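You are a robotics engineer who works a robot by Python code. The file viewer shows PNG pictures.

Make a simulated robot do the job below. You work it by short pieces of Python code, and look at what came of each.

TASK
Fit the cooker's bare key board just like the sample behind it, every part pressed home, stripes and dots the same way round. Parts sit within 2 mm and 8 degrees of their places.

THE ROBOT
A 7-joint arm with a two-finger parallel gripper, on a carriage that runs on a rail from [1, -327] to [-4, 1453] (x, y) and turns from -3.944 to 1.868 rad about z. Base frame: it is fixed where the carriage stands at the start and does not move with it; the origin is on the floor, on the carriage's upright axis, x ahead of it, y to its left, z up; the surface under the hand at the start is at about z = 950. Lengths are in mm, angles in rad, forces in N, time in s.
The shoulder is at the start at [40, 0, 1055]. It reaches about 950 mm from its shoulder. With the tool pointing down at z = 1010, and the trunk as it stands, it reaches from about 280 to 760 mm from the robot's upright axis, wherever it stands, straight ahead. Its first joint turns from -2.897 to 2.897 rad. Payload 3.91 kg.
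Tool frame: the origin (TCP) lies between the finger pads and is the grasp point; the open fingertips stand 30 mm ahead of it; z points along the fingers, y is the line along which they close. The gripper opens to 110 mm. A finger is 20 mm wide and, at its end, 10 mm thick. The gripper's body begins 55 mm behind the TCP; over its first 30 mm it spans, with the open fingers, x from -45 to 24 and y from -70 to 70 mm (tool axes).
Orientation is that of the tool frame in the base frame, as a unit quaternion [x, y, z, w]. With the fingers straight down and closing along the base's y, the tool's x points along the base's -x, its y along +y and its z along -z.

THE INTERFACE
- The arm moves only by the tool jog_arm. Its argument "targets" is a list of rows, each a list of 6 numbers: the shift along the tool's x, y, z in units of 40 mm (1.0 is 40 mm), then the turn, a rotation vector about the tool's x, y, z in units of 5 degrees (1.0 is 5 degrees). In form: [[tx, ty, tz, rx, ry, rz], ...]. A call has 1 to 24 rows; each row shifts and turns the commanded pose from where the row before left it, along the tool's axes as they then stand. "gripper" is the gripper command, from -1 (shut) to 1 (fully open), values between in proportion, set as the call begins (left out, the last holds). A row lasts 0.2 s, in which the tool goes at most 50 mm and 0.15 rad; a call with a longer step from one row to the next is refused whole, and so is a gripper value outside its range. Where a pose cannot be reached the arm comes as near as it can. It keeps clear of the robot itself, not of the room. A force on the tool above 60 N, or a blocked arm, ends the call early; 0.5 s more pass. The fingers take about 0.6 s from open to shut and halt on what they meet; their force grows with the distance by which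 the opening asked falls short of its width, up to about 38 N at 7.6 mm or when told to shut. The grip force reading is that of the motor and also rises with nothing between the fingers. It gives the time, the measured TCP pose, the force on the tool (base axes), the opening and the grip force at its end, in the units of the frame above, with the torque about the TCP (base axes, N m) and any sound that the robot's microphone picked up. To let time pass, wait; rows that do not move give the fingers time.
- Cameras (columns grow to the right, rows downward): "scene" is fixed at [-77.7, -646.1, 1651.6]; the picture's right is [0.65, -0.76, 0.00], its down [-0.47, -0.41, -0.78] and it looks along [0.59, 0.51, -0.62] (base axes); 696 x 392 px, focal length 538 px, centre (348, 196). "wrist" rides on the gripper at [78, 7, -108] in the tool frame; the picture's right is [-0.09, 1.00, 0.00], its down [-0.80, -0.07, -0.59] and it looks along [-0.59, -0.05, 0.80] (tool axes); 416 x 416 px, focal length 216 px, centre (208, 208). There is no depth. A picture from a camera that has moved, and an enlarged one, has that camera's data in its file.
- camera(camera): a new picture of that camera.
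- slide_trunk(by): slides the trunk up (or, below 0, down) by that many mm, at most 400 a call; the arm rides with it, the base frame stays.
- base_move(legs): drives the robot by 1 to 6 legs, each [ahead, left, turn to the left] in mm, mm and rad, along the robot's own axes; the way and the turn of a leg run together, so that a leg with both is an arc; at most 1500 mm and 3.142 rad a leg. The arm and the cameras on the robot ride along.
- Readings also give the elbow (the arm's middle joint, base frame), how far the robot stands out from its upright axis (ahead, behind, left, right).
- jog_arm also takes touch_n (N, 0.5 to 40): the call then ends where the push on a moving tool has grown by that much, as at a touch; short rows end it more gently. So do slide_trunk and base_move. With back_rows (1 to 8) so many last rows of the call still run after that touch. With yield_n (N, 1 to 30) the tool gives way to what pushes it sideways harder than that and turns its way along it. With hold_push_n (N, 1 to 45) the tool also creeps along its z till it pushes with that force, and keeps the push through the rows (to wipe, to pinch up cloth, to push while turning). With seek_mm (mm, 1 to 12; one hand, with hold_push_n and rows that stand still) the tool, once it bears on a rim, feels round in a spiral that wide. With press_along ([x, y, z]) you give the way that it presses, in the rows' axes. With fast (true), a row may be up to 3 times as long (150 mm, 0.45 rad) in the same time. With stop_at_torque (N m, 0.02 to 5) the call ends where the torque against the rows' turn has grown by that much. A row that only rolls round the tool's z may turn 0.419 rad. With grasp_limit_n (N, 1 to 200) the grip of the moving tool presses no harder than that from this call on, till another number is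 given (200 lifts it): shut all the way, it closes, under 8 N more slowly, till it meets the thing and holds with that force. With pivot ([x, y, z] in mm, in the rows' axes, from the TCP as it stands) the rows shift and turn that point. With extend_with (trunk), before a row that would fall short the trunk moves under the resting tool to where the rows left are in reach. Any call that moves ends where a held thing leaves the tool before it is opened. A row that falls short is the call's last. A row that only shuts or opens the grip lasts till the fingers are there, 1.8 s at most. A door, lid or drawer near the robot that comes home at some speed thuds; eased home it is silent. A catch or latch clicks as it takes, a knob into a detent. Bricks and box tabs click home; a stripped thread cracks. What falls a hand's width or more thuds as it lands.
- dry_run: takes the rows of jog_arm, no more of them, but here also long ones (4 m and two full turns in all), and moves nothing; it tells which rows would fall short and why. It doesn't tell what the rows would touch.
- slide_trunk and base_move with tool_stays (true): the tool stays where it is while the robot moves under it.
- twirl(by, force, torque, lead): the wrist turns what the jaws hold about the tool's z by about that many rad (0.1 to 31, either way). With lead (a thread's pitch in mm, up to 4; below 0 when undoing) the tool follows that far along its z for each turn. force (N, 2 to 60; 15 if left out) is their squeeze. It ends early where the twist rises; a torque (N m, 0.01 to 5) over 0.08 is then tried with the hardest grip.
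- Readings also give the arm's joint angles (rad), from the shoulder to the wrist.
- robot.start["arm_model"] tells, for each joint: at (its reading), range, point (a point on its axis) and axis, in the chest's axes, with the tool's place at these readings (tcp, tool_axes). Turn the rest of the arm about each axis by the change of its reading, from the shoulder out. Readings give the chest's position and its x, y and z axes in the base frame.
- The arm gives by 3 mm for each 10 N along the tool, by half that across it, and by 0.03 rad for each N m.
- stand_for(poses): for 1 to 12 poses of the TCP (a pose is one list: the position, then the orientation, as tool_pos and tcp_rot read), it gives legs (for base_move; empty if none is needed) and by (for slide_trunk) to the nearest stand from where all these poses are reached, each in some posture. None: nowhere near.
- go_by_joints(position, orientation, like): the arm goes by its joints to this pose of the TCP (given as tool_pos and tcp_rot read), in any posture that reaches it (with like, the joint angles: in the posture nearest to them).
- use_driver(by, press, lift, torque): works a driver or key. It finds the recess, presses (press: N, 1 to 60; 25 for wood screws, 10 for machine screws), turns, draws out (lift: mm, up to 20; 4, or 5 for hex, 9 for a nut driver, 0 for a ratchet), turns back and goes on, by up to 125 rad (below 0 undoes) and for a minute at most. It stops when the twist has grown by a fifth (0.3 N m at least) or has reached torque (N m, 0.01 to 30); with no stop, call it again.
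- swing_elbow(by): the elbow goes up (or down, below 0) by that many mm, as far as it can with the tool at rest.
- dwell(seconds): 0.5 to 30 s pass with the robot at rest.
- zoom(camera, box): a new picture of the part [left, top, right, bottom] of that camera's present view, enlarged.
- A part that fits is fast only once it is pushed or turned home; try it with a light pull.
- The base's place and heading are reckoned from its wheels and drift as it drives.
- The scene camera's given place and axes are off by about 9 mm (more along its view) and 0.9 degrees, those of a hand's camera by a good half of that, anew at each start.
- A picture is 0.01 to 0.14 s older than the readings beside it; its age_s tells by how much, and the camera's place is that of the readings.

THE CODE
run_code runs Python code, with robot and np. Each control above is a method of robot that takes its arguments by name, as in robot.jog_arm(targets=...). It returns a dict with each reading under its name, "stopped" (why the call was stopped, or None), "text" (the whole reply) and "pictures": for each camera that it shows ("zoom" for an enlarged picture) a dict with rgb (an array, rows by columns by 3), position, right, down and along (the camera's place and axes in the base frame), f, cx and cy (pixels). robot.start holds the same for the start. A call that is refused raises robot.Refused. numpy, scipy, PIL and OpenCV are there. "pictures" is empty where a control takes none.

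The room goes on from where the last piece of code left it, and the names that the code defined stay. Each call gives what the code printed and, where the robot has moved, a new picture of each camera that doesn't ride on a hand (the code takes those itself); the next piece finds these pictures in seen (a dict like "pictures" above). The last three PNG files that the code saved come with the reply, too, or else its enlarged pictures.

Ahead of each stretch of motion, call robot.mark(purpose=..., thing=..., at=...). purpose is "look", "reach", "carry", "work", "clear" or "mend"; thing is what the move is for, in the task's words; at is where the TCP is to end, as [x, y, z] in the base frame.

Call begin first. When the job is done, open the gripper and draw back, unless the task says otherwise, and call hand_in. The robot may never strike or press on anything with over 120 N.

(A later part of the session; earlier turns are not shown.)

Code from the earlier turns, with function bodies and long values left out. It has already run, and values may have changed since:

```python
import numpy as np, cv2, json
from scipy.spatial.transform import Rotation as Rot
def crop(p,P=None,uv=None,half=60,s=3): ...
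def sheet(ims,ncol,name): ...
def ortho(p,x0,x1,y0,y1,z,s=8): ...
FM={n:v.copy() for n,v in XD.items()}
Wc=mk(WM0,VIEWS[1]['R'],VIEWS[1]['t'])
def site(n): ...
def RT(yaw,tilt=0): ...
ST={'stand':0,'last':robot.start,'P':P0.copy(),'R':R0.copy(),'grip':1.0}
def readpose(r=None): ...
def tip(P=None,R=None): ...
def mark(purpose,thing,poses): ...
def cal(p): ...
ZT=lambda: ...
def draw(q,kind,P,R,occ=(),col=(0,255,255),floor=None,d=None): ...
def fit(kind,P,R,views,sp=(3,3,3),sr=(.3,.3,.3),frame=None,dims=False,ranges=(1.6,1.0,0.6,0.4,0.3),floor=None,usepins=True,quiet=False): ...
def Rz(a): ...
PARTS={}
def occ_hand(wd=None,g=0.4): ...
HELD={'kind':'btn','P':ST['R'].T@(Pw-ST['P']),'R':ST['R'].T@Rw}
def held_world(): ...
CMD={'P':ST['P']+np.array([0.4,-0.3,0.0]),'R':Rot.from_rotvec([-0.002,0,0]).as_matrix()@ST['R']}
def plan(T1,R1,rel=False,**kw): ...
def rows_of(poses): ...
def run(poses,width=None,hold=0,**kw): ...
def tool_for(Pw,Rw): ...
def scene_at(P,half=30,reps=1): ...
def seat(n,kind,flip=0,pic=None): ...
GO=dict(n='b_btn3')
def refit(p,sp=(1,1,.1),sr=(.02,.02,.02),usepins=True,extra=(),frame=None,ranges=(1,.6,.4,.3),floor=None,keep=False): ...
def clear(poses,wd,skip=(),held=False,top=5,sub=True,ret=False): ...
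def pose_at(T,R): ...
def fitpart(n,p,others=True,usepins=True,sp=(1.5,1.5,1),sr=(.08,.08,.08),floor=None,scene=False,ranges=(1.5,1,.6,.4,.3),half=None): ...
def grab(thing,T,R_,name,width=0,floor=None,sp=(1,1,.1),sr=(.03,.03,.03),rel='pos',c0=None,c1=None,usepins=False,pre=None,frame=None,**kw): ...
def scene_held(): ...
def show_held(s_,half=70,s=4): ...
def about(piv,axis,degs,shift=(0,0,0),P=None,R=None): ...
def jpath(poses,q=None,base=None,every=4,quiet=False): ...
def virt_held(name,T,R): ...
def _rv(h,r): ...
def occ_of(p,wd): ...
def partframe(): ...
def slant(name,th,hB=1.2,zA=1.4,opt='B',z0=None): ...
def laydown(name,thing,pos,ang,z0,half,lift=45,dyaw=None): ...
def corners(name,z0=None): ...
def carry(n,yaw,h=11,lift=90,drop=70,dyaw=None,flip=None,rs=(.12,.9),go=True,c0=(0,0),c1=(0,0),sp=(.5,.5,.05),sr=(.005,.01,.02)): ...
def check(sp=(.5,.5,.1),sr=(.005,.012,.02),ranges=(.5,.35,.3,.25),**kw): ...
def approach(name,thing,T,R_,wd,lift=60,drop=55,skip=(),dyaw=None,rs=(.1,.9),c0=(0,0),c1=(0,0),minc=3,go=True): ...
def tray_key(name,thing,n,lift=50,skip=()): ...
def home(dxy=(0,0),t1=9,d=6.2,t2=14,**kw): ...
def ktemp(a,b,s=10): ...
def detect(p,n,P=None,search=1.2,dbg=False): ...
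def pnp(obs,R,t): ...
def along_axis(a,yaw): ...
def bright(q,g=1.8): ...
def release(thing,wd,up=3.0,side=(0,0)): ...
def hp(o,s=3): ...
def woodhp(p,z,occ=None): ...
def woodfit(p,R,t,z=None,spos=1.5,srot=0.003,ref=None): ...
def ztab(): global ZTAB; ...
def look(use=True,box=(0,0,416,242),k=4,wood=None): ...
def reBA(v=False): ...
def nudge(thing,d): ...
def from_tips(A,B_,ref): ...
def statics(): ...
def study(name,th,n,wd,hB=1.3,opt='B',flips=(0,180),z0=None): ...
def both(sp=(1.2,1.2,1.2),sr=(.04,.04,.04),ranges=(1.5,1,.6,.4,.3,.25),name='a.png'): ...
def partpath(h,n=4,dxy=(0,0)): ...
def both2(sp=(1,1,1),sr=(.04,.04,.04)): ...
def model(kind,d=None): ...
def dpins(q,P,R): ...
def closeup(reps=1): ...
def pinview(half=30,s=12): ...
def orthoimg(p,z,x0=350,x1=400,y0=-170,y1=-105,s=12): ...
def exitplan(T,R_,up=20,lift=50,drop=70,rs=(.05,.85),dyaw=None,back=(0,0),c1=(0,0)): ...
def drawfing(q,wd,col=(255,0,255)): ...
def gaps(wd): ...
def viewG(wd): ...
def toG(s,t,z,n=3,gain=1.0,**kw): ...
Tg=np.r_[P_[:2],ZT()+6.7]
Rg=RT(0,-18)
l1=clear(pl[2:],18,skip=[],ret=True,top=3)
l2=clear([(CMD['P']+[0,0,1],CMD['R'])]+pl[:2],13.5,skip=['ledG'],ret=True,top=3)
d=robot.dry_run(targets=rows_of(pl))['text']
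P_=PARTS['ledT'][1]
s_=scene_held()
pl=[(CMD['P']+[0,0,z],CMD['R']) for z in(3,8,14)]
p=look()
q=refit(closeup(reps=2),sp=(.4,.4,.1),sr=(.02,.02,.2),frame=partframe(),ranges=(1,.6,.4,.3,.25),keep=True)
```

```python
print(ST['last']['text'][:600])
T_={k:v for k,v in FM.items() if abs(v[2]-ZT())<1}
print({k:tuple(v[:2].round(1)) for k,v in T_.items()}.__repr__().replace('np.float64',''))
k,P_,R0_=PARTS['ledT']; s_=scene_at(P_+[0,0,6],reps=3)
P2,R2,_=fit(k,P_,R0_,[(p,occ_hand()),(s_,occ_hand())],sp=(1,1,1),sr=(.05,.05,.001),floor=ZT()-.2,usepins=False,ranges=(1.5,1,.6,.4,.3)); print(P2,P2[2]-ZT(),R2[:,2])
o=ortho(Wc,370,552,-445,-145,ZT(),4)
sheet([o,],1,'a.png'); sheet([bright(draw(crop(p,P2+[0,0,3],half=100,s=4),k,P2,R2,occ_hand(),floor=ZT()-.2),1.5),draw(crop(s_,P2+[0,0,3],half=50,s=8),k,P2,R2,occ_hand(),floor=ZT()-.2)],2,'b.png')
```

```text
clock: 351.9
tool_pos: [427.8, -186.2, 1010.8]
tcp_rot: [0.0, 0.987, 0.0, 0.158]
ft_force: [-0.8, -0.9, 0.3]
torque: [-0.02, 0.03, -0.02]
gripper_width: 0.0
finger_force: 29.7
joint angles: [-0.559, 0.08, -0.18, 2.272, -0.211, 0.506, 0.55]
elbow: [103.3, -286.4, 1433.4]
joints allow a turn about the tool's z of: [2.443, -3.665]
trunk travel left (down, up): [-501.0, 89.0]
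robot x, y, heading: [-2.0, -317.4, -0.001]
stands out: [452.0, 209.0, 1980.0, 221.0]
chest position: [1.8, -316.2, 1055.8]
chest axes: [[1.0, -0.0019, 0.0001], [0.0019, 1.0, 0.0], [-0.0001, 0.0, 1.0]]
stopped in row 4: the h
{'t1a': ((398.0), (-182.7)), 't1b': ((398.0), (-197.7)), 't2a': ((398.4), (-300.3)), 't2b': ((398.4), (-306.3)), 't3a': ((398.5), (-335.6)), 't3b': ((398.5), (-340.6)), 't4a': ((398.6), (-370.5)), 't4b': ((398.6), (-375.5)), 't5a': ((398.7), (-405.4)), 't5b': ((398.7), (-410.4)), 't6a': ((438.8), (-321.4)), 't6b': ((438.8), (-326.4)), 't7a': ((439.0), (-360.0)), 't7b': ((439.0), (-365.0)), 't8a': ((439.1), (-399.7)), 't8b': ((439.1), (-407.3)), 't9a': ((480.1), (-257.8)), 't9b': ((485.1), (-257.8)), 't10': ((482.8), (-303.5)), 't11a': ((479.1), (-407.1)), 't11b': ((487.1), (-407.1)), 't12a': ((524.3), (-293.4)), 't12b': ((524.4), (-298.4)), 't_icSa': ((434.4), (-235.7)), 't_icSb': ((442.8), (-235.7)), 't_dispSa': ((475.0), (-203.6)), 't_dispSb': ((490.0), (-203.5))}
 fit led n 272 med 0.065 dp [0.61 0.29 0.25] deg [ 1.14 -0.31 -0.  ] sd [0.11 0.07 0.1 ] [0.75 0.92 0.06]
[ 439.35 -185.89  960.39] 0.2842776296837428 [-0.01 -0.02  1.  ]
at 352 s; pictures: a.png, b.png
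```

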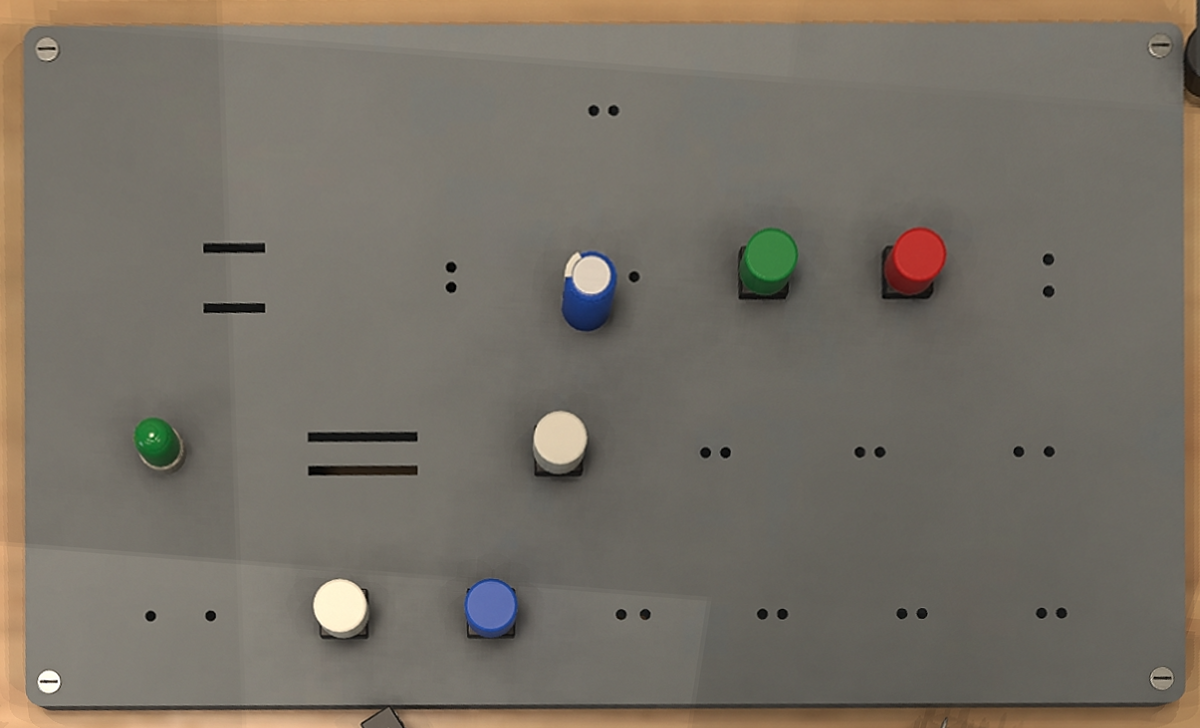

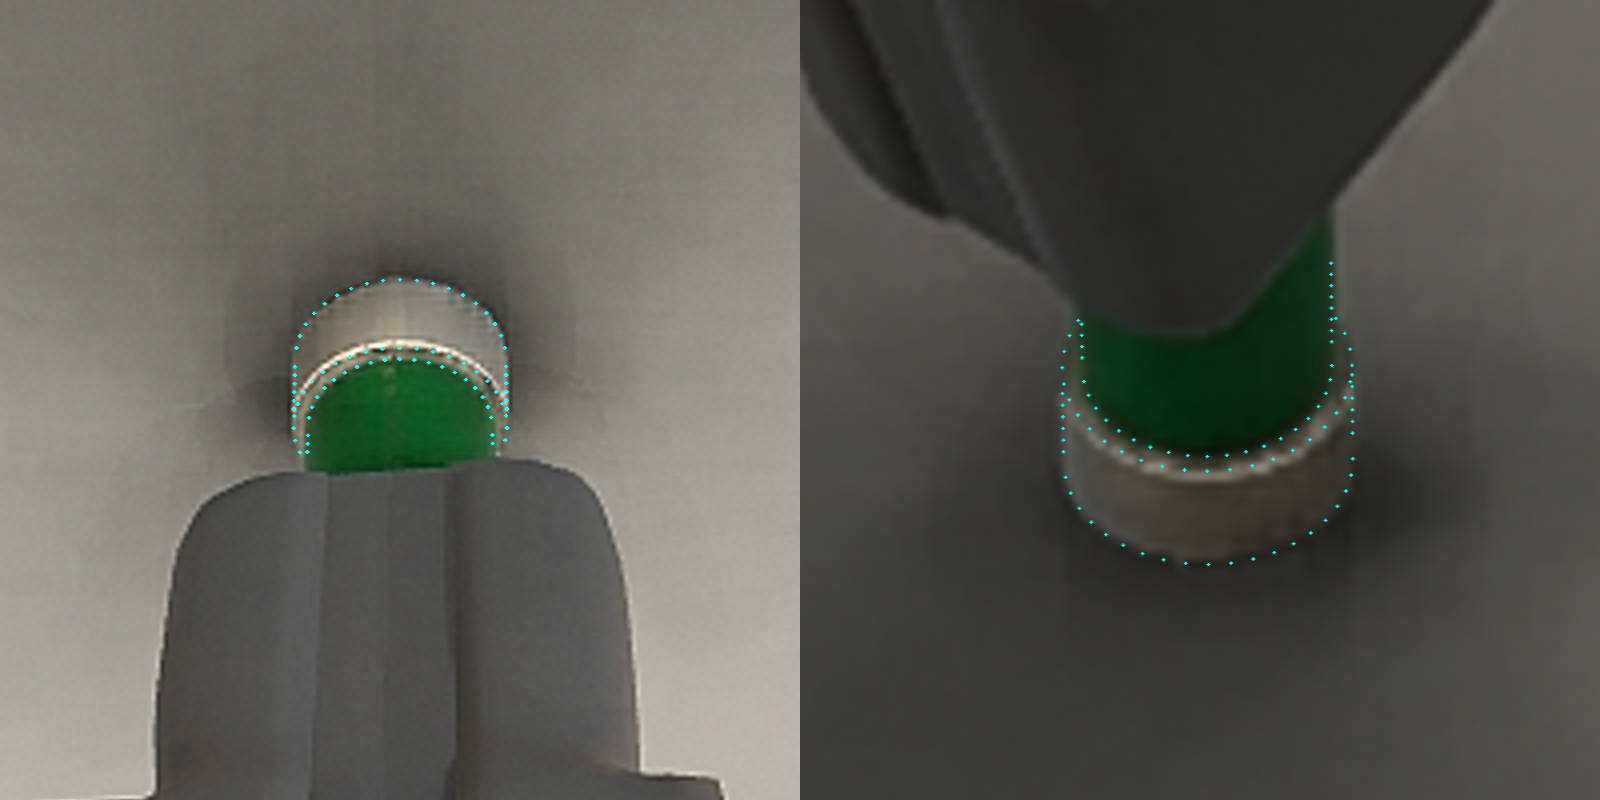

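```python
PARTS['ledT']=['led',np.r_[P2[:2],ZT()+0.1],Rz(0.3)]; LED0=P_.copy()
virt_held('ledT',np.r_[P2[:2],ZT()+5.6],RT(46)); T2,R2_=tool_for(site('b_led4'),Rz(0.3)); clear([pose_at(T2,R2_)],14,skip=['ledT'],top=5)
Tg=np.r_[P2[:2],ZT()+5.6]
pl=plan(Tg+[0,0,13],RT(46),c0=[0,0,4],c1=[0,0,5],rs=(0,1)); jpath(pl,quiet=True); clear(pl,0,skip=[],top=3); clear(pl[2:],18,skip=[],top=3); d=robot.dry_run(targets=rows_of(pl))['text']; print(d)
if 'every row' in d:
    mark('mend','green LED',pl); r=run(pl,width=18,hold=2); p=look(); reBA(); p=cal(p)
    o=fitpart('ledT',p,others=False,scene=True,floor=ZT()-.2,usepins=False,sp=(1,1,.5),sr=(.04,.04,.001)); print(PARTS['ledT'][1]-LED0); sheet(o,2,'a.png')
```

```text
clear: tips-ledR1 2.5@0, tips-disp 3.1@0, tips-board 5.5@0, tips-film 6.5@0, tips-btnY 9.7@0 of 1
   rows 9, least margin 0.30 at j4 row 0, max err 0.0, joint travel 1.0
  clear: tips-ledT 0.8@8, tips-tray 18.6@8, fing-ledT 27.8@8 of 9
  clear: tips-ledT 1.5@6, tips-tray 18.6@6, fing-ledT 27.8@6 of 7
every row is in reach
t 354.1 stop: None | F [0.17, -0.01, 0.05] T [-0.03, 0.03, -0.01] w 17.8 ff 0.1 q [-0.38  0.22 -0.07  2.05  0.03  0.87 -0.51]
look: 13 feats rms 0.017 sd [0.06 0.09 0.04] | tip [ 439.41 -185.98  978.89] seen-cmd [ 0.06 -0.09  0.18] mrad [3.1 3.8 0.2]
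 fit led n 422 med 0.078 dp [ 0.21  0.1  -0.14] deg [ 0.66 -0.83 -0.  ] sd [0.09 0.08 0.17] [0.47 0.49 0.06]
   ledT [ 439.56 -185.79  960.06] axis [-0.01 -0.01  1.  ] pinline [-0.01  1.    0.01]
[ 0.82  0.39 -0.07]
at 354 s; pictures: scene, a.png
```

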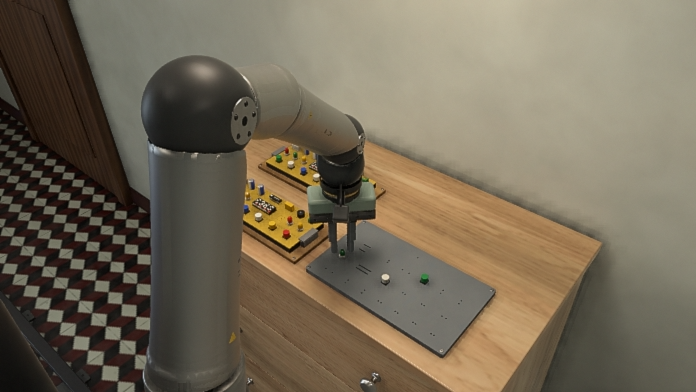

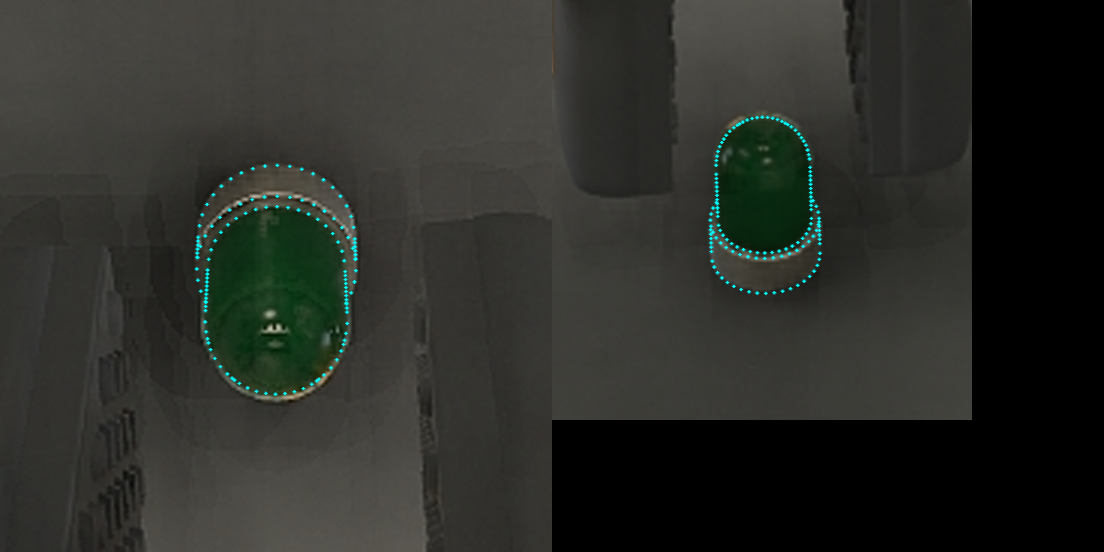

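```python
P_=PARTS['ledT'][1]; PARTS['ledT']=['led',np.r_[P_[:2],ZT()+0.05],Rz(0.3)]
k,Pw,Rw=PARTS['ledT']
pl=plan(np.r_[P_[:2]-[0.2,0.1],ZT()+5.5],RT(46),vmax=8,rel='pos'); mark('mend','green LED',pl); r=run(pl,hold=2,width=15)
p=look(); print('offset',tip()-P_)
r=run([],width=0,hold=4); p=look()
HELD.clear(); HELD.update(name='ledT',kind='led',P=ST['R'].T@(Pw-ST['P']),R=ST['R'].T@Rw); GO['thing']='green LED'
s_=scene_held(); q=refit(closeup(),sp=(1,1,.2),sr=(.03,.03,.001),frame=np.eye(3),extra=[s_],usepins=False,floor=ZT()-.2,ranges=(1.5,1,.6,.4,.3),keep=True); print(HELD['P'],held_world()[0]-LED0,held_world()[1][:,2])
sheet([bright(q,1.5),bright(show_held(s_),1.5)],2,'a.png')
```

```text
t 355.4 stop: None | F [0.22, 0.21, 0.17] T [0.03, 0.01, 0.03] w 15.1 ff 0.0 q [-0.38  0.24 -0.07  2.07  0.03  0.83 -0.51]
look: 11 feats rms 0.011 sd [0.05 0.13 0.05] | tip [ 439.07 -186.13  965.3 ] seen-cmd [-0.24 -0.32 -0.15] mrad [ 3.5  4.1 -0. ]
offset [-0.49 -0.35  5.24]
t 356.6 stop: None | F [0.33, -0.46, -0.04] T [-0.05, 0.02, -0.02] w 8.4 ff 38.2 q [-0.38  0.24 -0.07  2.07  0.02  0.83 -0.5 ]
look: 12 feats rms 0.019 sd [0.05 0.12 0.04] | tip [ 439.19 -186.23  965.34] seen-cmd [-0.07 -0.35 -0.09] mrad [-1.9 -0.6 -1.1]
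 fit led n 129 med 0.062 dp [-0.12 -0.12  0.05] deg [-0.34 -0.12  0.  ] sd [0.16 0.15 0.16] [0.96 0.89 0.06]
[-0.41  0.05 35.14] [0.7  0.27 0.07] [-0.    0.01  1.  ]
at 357 s; pictures: scene, a.png
```

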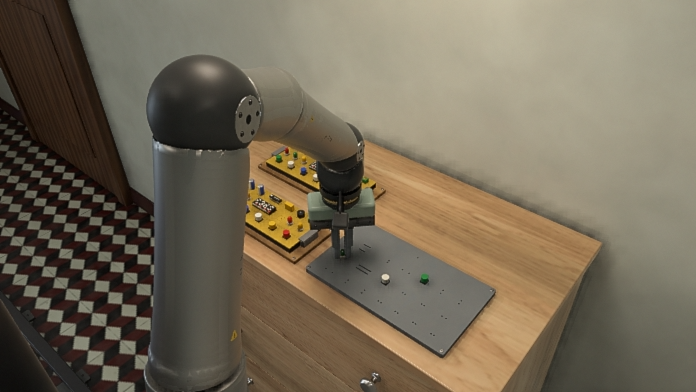

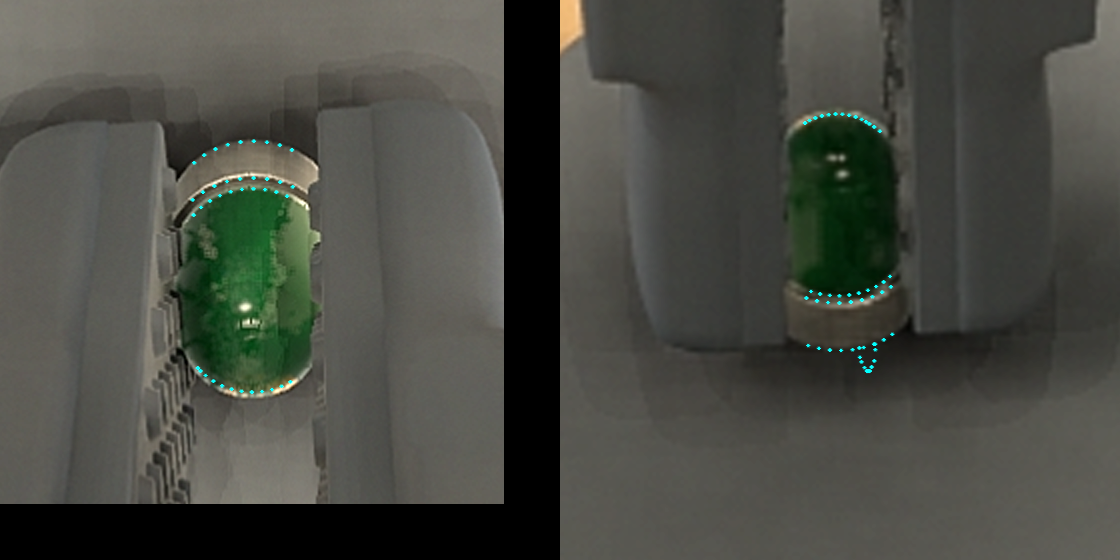

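```python
pl=[(CMD['P']+[-0.6,-0.25,z],CMD['R']) for z in(0.3,1.2,2.2,3.2,4.5,6,8,10)]; mark('mend','green LED',pl); r=run(pl,touch_n=7,hold=1); p=look(use=False)
def stateT():
    s_=scene_held(); q=refit(closeup(),sp=(.6,.6,1.5),sr=(.05,.05,.001),frame=np.eye(3),extra=[s_],usepins=False,floor=ZT()-.2,ranges=(2,1.5,1,.6,.4,.3),keep=True); print(HELD['P'],held_world()[0]-LED0,held_world()[1][:,2])
    sheet([bright(q,1.5),bright(show_held(s_,half=50,s=7),1.5)],2,'a.png')
stateT()
```

```text
t 358.1 stop: stopped in row 5: the force on the tool changed by as much as was asked; the commanded pose now lies on the row's line, as far along as the tool got | F [-0.3, -0.2, 0.1] T [0.0, -0.03, 0.02] w 8.4 ff 38.1 q [-0.38  0.24 -0.07  2.07  0.02  0.83 -0.5 ]
   > stopped in row 5: the force on the tool changed by as much as was asked; the commanded pose now lies on the row's line, as far along as the tool got
look: 12 feats rms 0.018 sd [0.05 0.12 0.04] | tip [ 439.17 -186.2   965.36] seen-cmd [ 0.27 -0.28 -1.15] mrad [1.  1.3 0.1]
 fit led n 132 med 0.061 dp [-0.03 -0.13  0.18] deg [-0.21 -0.17  0.  ] sd [0.19 0.17 0.25] [1.06 1.01 0.06]
[-0.29 -0.02 34.96] [0.65 0.17 0.27] [-0.    0.01  1.  ]
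at 358 s; pictures: scene, a.png
```

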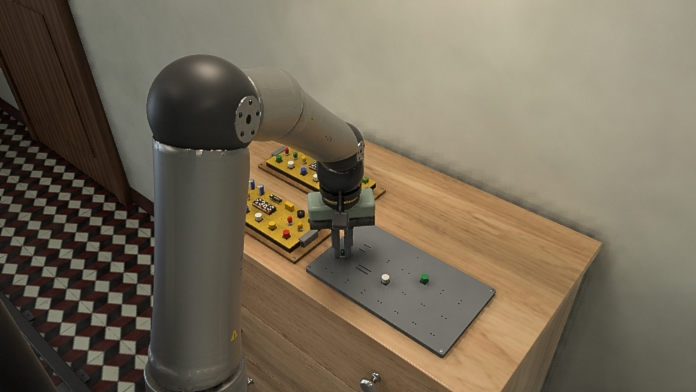

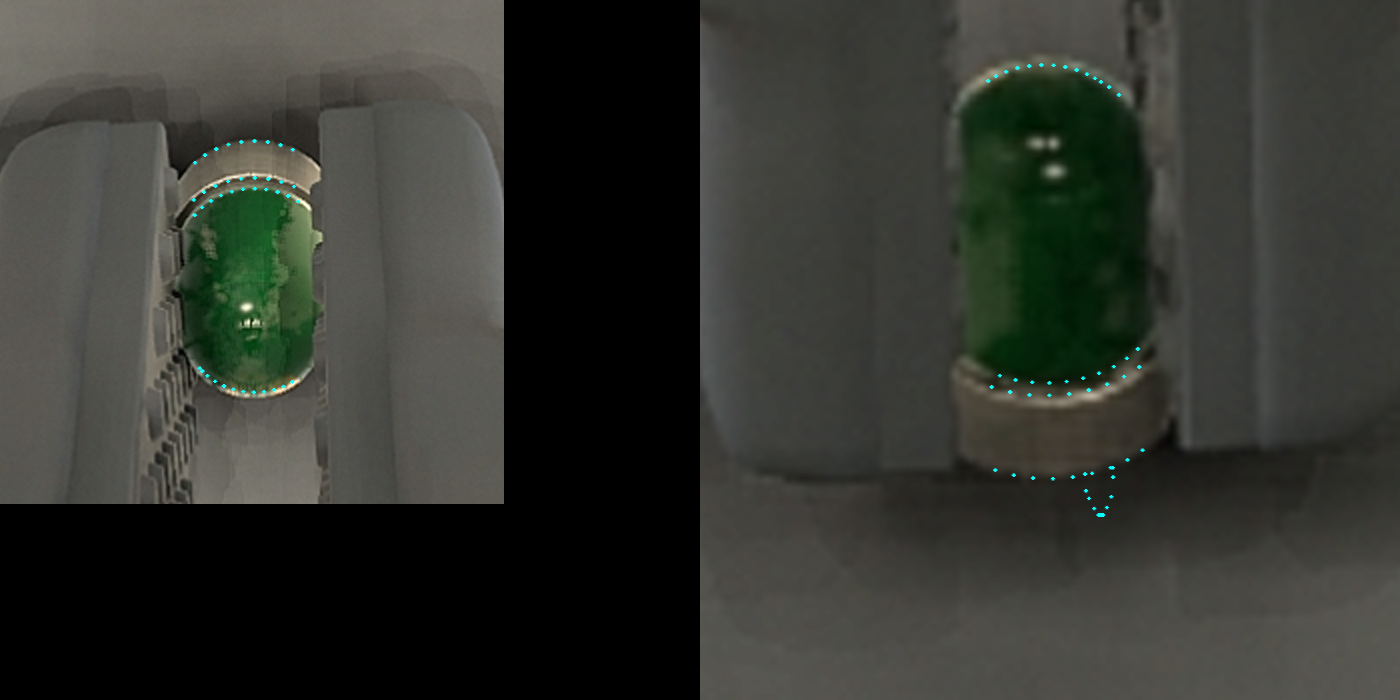

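```python
import linecache,re
ks=[k for k in linecache.cache if re.match(r'code\d+$',k)]
ks.sort(key=lambda k:int(k[4:]))
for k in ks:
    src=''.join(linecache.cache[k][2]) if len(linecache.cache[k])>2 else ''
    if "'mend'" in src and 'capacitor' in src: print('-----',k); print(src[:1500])
```

```text
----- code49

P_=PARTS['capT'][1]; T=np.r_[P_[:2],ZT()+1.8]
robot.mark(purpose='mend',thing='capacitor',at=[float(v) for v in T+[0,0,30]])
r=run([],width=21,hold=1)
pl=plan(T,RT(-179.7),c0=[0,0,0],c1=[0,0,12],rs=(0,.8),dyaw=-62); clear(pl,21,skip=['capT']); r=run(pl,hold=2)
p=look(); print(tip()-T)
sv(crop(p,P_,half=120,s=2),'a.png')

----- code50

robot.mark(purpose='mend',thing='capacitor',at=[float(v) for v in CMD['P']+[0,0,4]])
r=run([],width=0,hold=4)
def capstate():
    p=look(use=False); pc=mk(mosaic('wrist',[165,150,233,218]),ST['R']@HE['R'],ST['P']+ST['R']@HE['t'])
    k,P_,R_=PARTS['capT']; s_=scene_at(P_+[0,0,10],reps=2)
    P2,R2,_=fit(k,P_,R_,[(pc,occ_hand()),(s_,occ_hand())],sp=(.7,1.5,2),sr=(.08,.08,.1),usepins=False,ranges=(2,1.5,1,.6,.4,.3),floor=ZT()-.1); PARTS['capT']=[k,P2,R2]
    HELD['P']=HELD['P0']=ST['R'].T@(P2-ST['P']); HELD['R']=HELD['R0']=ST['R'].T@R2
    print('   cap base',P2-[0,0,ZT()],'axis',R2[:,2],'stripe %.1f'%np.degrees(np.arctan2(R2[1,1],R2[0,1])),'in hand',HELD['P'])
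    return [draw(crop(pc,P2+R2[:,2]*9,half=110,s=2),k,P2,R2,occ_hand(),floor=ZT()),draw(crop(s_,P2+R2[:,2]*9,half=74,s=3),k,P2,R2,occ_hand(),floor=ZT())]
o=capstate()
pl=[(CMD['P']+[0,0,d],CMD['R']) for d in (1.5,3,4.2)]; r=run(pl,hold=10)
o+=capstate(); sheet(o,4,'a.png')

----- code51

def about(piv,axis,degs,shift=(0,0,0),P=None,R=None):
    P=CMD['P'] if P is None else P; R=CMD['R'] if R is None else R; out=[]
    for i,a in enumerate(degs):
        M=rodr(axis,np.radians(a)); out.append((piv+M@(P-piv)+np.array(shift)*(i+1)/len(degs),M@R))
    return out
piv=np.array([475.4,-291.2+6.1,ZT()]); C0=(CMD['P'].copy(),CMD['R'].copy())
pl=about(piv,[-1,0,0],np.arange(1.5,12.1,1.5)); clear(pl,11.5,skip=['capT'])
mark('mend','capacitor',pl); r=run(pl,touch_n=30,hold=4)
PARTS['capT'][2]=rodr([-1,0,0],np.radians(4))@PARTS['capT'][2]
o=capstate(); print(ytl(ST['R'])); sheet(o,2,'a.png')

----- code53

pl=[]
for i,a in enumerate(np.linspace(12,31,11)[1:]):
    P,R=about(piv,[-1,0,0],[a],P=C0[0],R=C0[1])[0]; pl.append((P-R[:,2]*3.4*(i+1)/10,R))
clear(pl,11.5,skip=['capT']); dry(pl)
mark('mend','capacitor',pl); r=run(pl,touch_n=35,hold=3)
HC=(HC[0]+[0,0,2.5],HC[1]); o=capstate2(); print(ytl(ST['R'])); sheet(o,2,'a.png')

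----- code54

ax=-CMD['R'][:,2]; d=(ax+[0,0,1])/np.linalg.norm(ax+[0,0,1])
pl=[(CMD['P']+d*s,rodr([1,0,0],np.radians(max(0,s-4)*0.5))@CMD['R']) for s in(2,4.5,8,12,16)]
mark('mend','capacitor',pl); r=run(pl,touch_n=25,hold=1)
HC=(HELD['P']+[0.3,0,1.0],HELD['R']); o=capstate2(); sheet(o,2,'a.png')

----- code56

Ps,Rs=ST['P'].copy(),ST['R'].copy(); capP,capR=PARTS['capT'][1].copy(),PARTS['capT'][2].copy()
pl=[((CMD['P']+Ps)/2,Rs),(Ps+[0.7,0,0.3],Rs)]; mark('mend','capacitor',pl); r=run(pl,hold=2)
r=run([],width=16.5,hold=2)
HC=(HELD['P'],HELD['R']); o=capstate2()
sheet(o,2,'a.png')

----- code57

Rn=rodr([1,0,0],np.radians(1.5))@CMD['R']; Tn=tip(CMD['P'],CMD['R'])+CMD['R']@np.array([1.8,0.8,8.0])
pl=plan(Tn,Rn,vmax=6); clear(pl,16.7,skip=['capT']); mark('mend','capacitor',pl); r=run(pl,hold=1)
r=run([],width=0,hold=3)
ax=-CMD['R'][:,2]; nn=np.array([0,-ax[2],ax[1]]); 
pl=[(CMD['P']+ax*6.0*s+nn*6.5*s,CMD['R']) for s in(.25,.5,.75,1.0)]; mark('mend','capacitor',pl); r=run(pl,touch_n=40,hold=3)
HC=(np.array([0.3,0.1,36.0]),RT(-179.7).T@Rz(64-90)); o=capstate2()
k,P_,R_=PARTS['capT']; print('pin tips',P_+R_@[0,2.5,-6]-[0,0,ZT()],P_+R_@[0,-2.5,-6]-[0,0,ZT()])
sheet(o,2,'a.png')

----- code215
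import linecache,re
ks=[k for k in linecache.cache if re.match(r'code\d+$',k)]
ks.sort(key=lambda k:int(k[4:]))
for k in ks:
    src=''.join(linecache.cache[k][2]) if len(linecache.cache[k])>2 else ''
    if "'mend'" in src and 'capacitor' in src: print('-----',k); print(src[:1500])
at 358 s; pictures: none, as the robot has not moved
```

```python
C0=(ST['P'].copy(),ST['R'].copy()); print(CMD['P']-ST['P'])
pl=[(CMD['P']+np.array([-1.7,-0.8,0])*u,CMD['R']) for u in(.35,.7,1)]; mark('mend','green LED',pl); r=run(pl,hold=3); p=look(use=False); stateT()
```

```text
[0. 0. 0.]
t 359.4 stop: None | F [4.89, 1.1, 0.07] T [0.01, -0.12, 0.0] w 8.4 ff 38.3 q [-0.38  0.24 -0.07  2.07  0.02  0.82 -0.5 ]
look: 12 feats rms 0.017 sd [0.05 0.12 0.04] | tip [ 439.16 -186.27  965.41] seen-cmd [1.69 0.73 0.06] mrad [ 2.2 -6.3 -0.1]
 fit led n 129 med 0.055 dp [-0.05  0.    0.03] deg [-0.34 -0.24 -0.  ] sd [0.18 0.17 0.25] [1.1  0.97 0.06]
[-0.26  0.02 34.92] [0.62 0.12 0.36] [-0.02  0.01  1.  ]
at 359 s; pictures: scene, a.png
```

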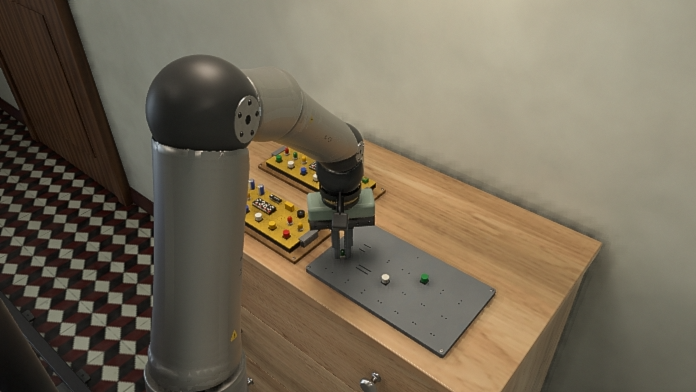

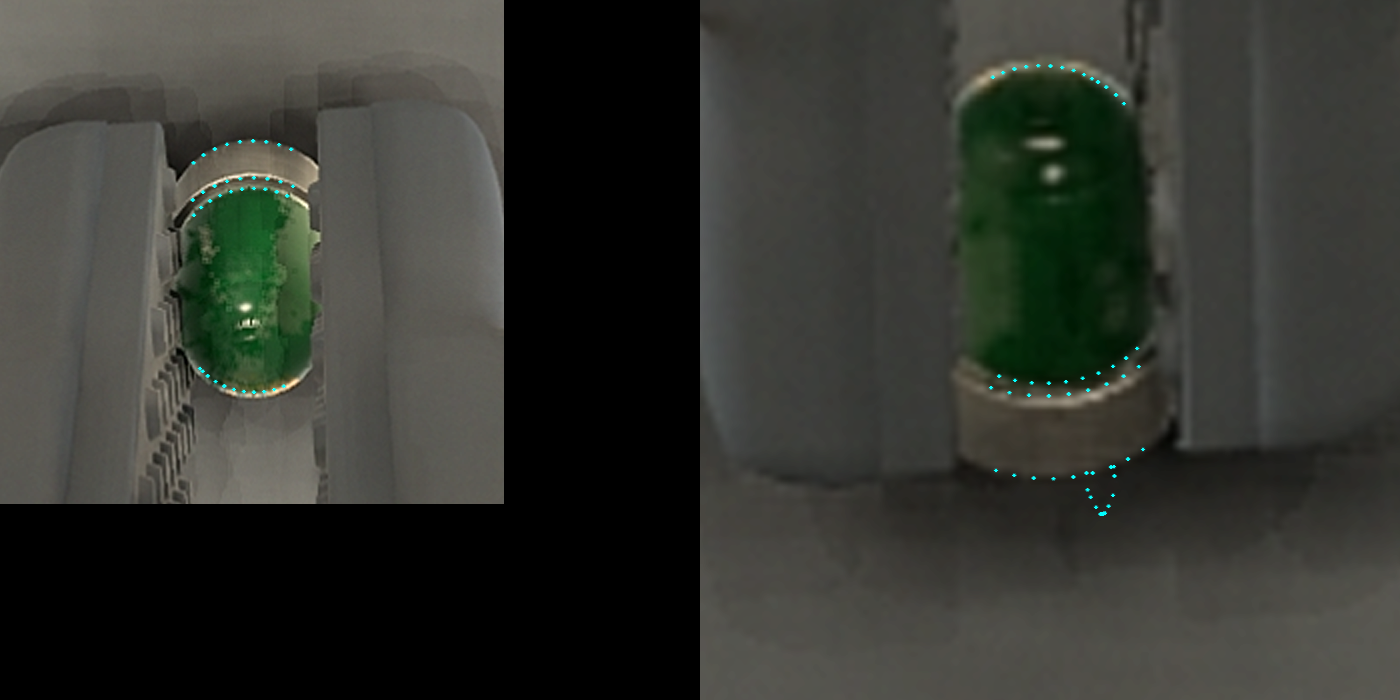

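```python
pl=[(CMD['P']+np.array([-2.4,-0.2,0])*u,CMD['R']) for u in(.35,.7,1)]; mark('mend','green LED',pl); r=run(pl,hold=3); p=look(use=False); stateT()
```

```text
t 360.7 stop: None | F [9.89, 2.61, 0.47] T [0.07, -0.28, -0.01] w 8.4 ff 37.2 q [-0.38  0.23 -0.07  2.08  0.02  0.82 -0.5 ]
look: 12 feats rms 0.017 sd [0.05 0.12 0.04] | tip [ 439.11 -186.3   965.47] seen-cmd [4.03 0.9  0.12] mrad [  4.1 -12.4  -0.4]
 fit led n 129 med 0.062 dp [ 0.06  0.02 -0.1 ] deg [-0.07 -0.05  0.  ] sd [0.19 0.17 0.25] [1.08 0.98 0.06]
[-0.32 -0.01 35.03] [0.66 0.12 0.32] [-0.02  0.01  1.  ]
at 361 s; pictures: scene, a.png
```

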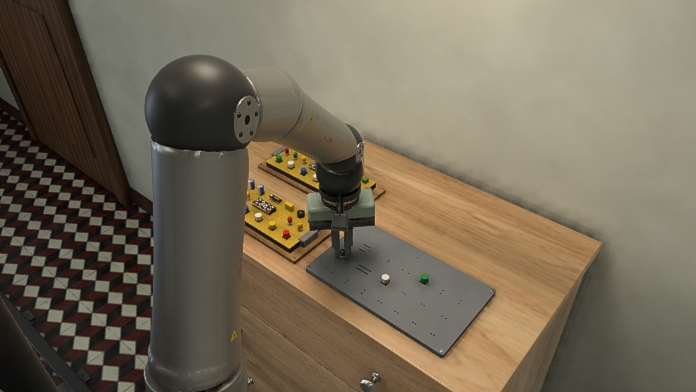

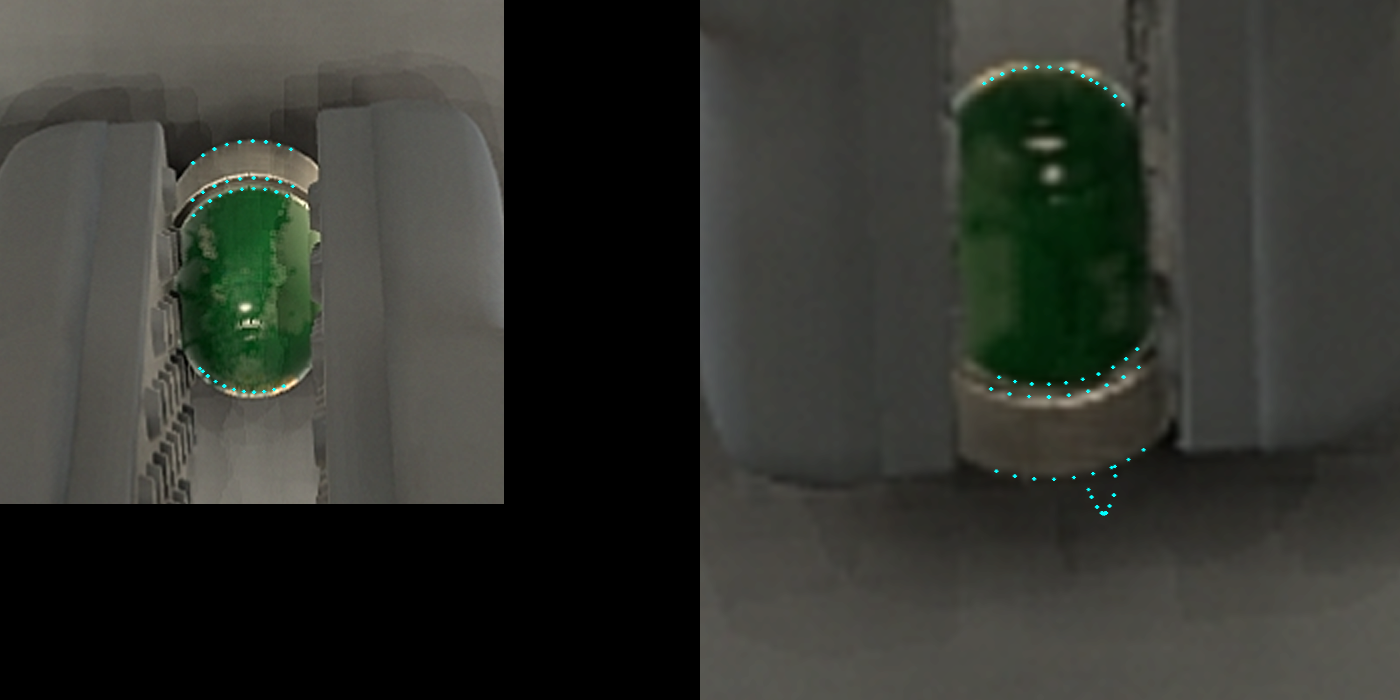

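```python
piv=CMD['P']+(held_world()[0]-ST['P'])   # LED axis, in the commanded frame
Cb=(CMD['P'].copy(),CMD['R'].copy())
mark('mend','green LED',[Cb])
for ang in (7,-7,0):
    cur=np.degrees(Rot.from_matrix(CMD['R']@Cb[1].T).as_rotvec()[2])
    pl=about(piv,[0,0,1],np.linspace(cur,ang,3)[1:],P=Cb[0],R=Cb[1]); r=run(pl,hold=1)
    if np.hypot(*r['ft_force'][:2])<4: break
p=look(use=False); stateT()
```

```text
t 361.6 stop: None | F [10.8, 3.3, -0.2] T [0.07, -0.16, -0.1] w 8.2 ff 37.9 q [-0.36  0.24 -0.05  2.08  0.02  0.82 -0.62]
t 362.4 stop: None | F [11.0, 1.2, -0.3] T [0.03, -0.19, 0.02] w 8.2 ff 37.5 q [-0.39  0.23 -0.09  2.08  0.03  0.82 -0.39]
t 363.1 stop: None | F [10.9, 0.6, -0.4] T [0.04, -0.27, -0.01] w 8.1 ff 37.8 q [-0.38  0.23 -0.07  2.08  0.01  0.81 -0.49]
look: 12 feats rms 0.015 sd [0.05 0.12 0.05] | tip [ 438.9  -186.44  965.71] seen-cmd [3.82 0.76 0.35] mrad [  0.6 -17.8  -6.2]
 fit led n 121 med 0.059 dp [ 0.06 -0.05  0.06] deg [ 0.2   0.45 -0.  ] sd [0.2  0.18 0.26] [1.21 1.12 0.06]
[-0.33 -0.09 34.97] [ 0.54 -0.09  0.62] [-0.02  0.01  1.  ]
at 363 s; pictures: scene, a.png
```

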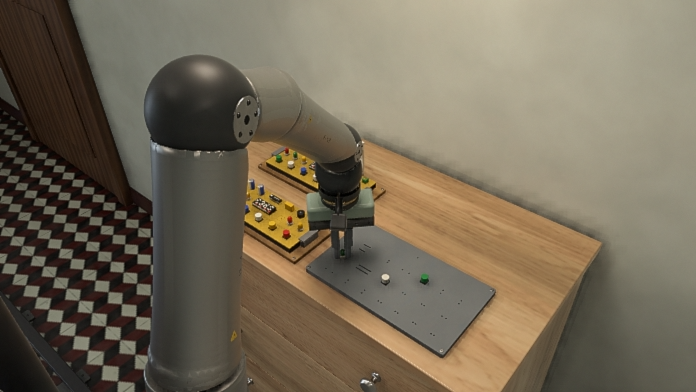

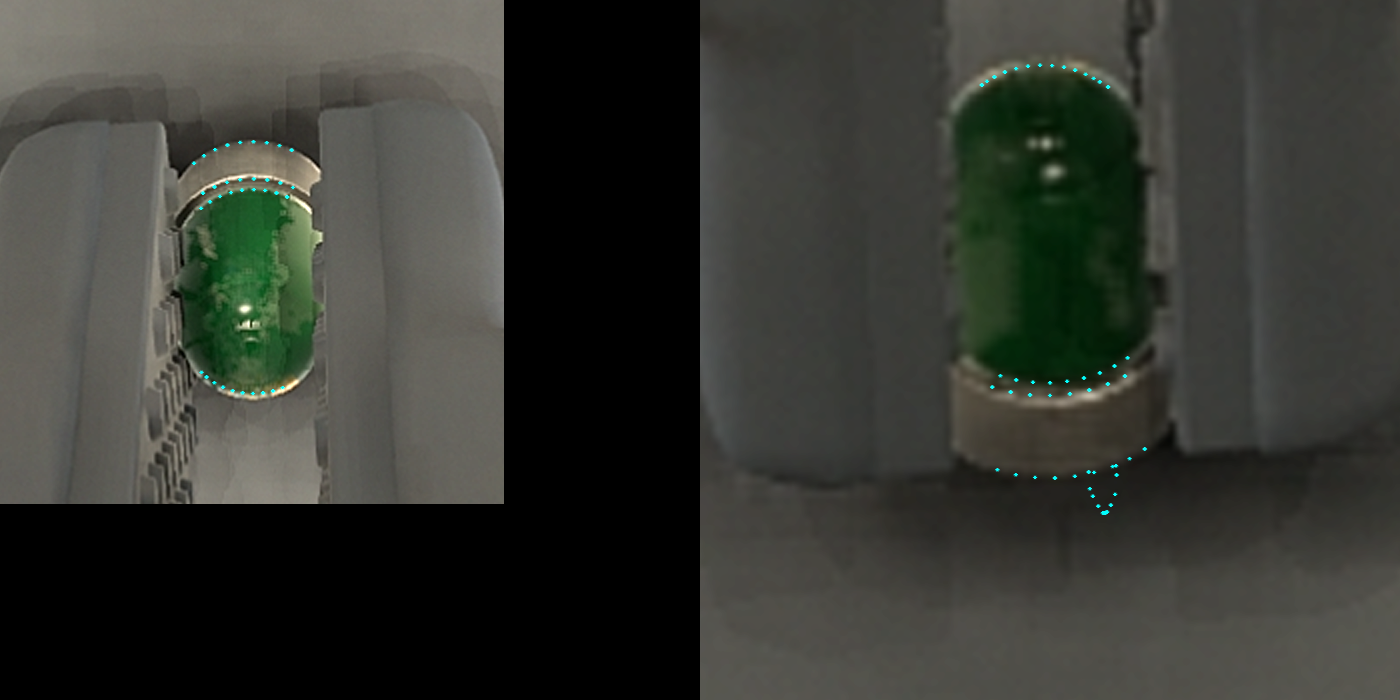

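```python
base=[Cb[0]+[3.4,0.7,3.6],Cb[1]]; off=piv-Cb[0]
def twist(angs,Ft=12,n=2):
    for ang in angs:
        cur=np.degrees(Rot.from_matrix(CMD['R']@base[1].T).as_rotvec()[2]); P0=CMD['P'].copy(); pl=[]
        for u,a_ in zip(np.linspace(0,1,n+1)[1:],np.linspace(cur,ang,n+1)[1:]):
            P,R=about(base[0]+off,[0,0,1],[a_],P=base[0],R=base[1])[0]; Pc,_=about(base[0]+off,[0,0,1],[cur],P=base[0],R=base[1])[0]
            pl.append((P+(P0-Pc)*(1-u),R))
        mark('mend','green LED',pl); r=run(pl,hold=1); F=np.array(r['ft_force'])
        if r['stopped'] or (F[2]>-2.5 and readpose()[0][2]-C0[0][2]>5): return r
        base[0]=base[0]+[F[0]*0.15,F[1]*0.15,np.clip((Ft+F[2])*0.3,-1,1.8)]
    return r
r=twist((9,-9,9,0)); p=look(use=False); stateT()
```

```text
t 363.9 stop: None | F [5.6, -0.9, -8.1] T [-0.02, 0.01, -0.05] w 8.3 ff 38.3 q [-0.36  0.24 -0.04  2.07  0.01  0.83 -0.64]
t 364.6 stop: None | F [-0.3, 0.5, 0.6] T [-0.04, 0.0, -0.03] w 8.3 ff 38.1 q [-0.4   0.23 -0.08  2.06  0.02  0.85 -0.35]
look: 17 feats rms 0.017 sd [0.05 0.06 0.03] | tip [ 437.89 -185.19  971.55] seen-cmd [-1.37  1.33  1.42] mrad [-1.8  1.   0.8]
 fit led n 124 med 0.089 dp [ 0.13  0.01 -0.73] deg [ 1.57  1.95 -0.  ] sd [0.21 0.16 0.26] [1.13 1.16 0.06]
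[-0.44 -0.16 35.7 ] [-0.41  1.11  5.72] [ 0.04 -0.01  1.  ]
at 365 s; pictures: scene, a.png
```

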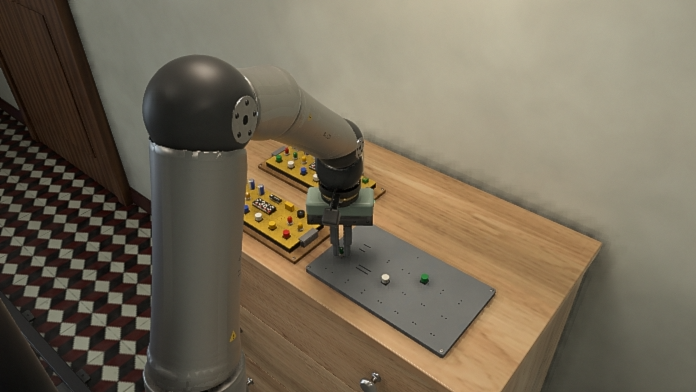

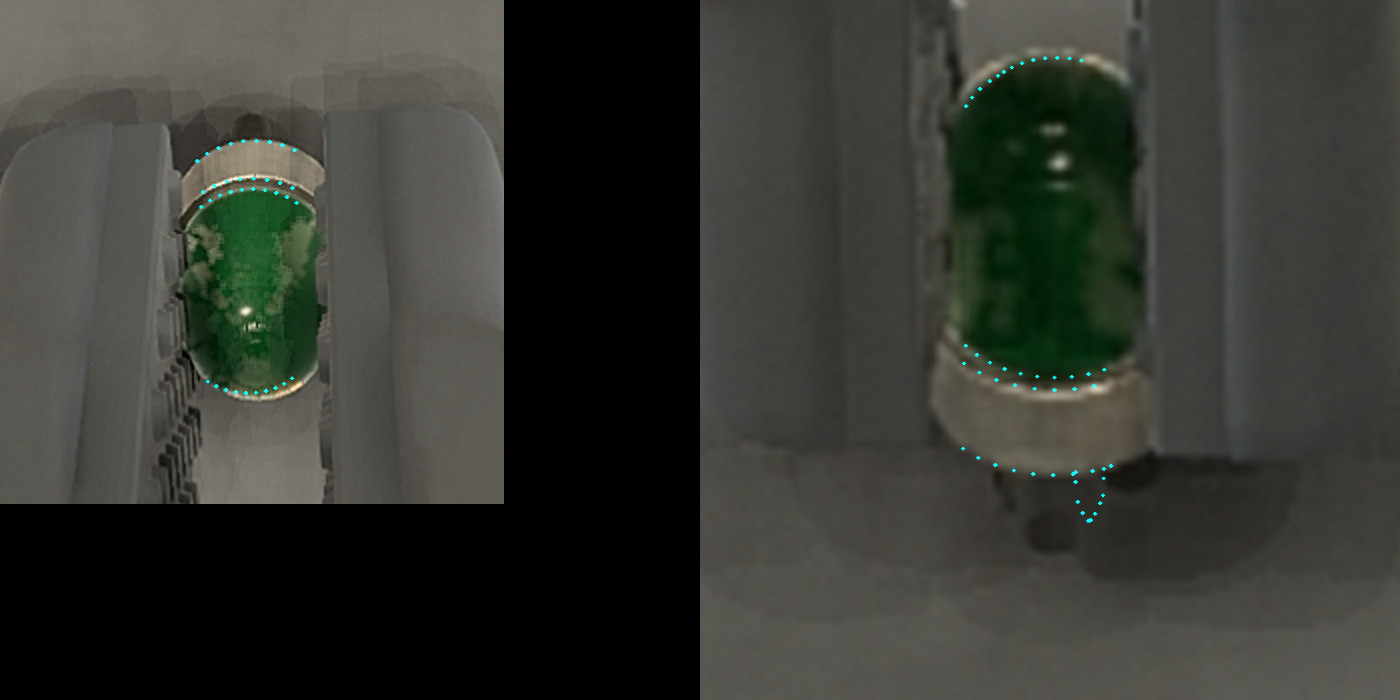

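```python
HELD['R']=HELD['R0']=ST['R'].T@(Rz(-90-9)); HELD['P']=HELD['P0']=np.array([-0.4,-0.1,35.3])
pc=closeup(reps=3); s_=scene_at(held_world()[0],reps=4)
q=refit(pc,sp=(.6,.6,.6),sr=(.04,.04,.2),frame=np.eye(3),extra=[s_],usepins=True,floor=None,ranges=(1.5,1,.6,.4,.3),keep=True); Pw,Rw=held_world(); print(HELD['P'],Pw-LED0,Rw[:,2],Rw[:,1])
sheet([bright(crop(pc,Pw-[0,0,3],half=60,s=6),2.2),bright(draw(crop(pc,Pw-[0,0,3],half=60,s=6),'led',Pw,Rw,occ_hand()),2.2),bright(crop(s_,Pw-[0,0,3],half=36,s=10),2.2),bright(draw(crop(s_,Pw-[0,0,3],half=36,s=10),'led',Pw,Rw,occ_hand()),2.2)],2,'a.png')
```

```text
fit led n 150 med 0.070 dp [ 0.05 -0.07 -0.29] deg [1.02 1.6  4.16] sd [0.13 0.13 0.22] [0.91 0.62 4.98]
[-0.4  -0.19 35.59] [-0.43  1.07  5.82] [ 0.03 -0.02  1.  ] [ 1.   -0.08 -0.03]
at 365 s; pictures: a.png
```

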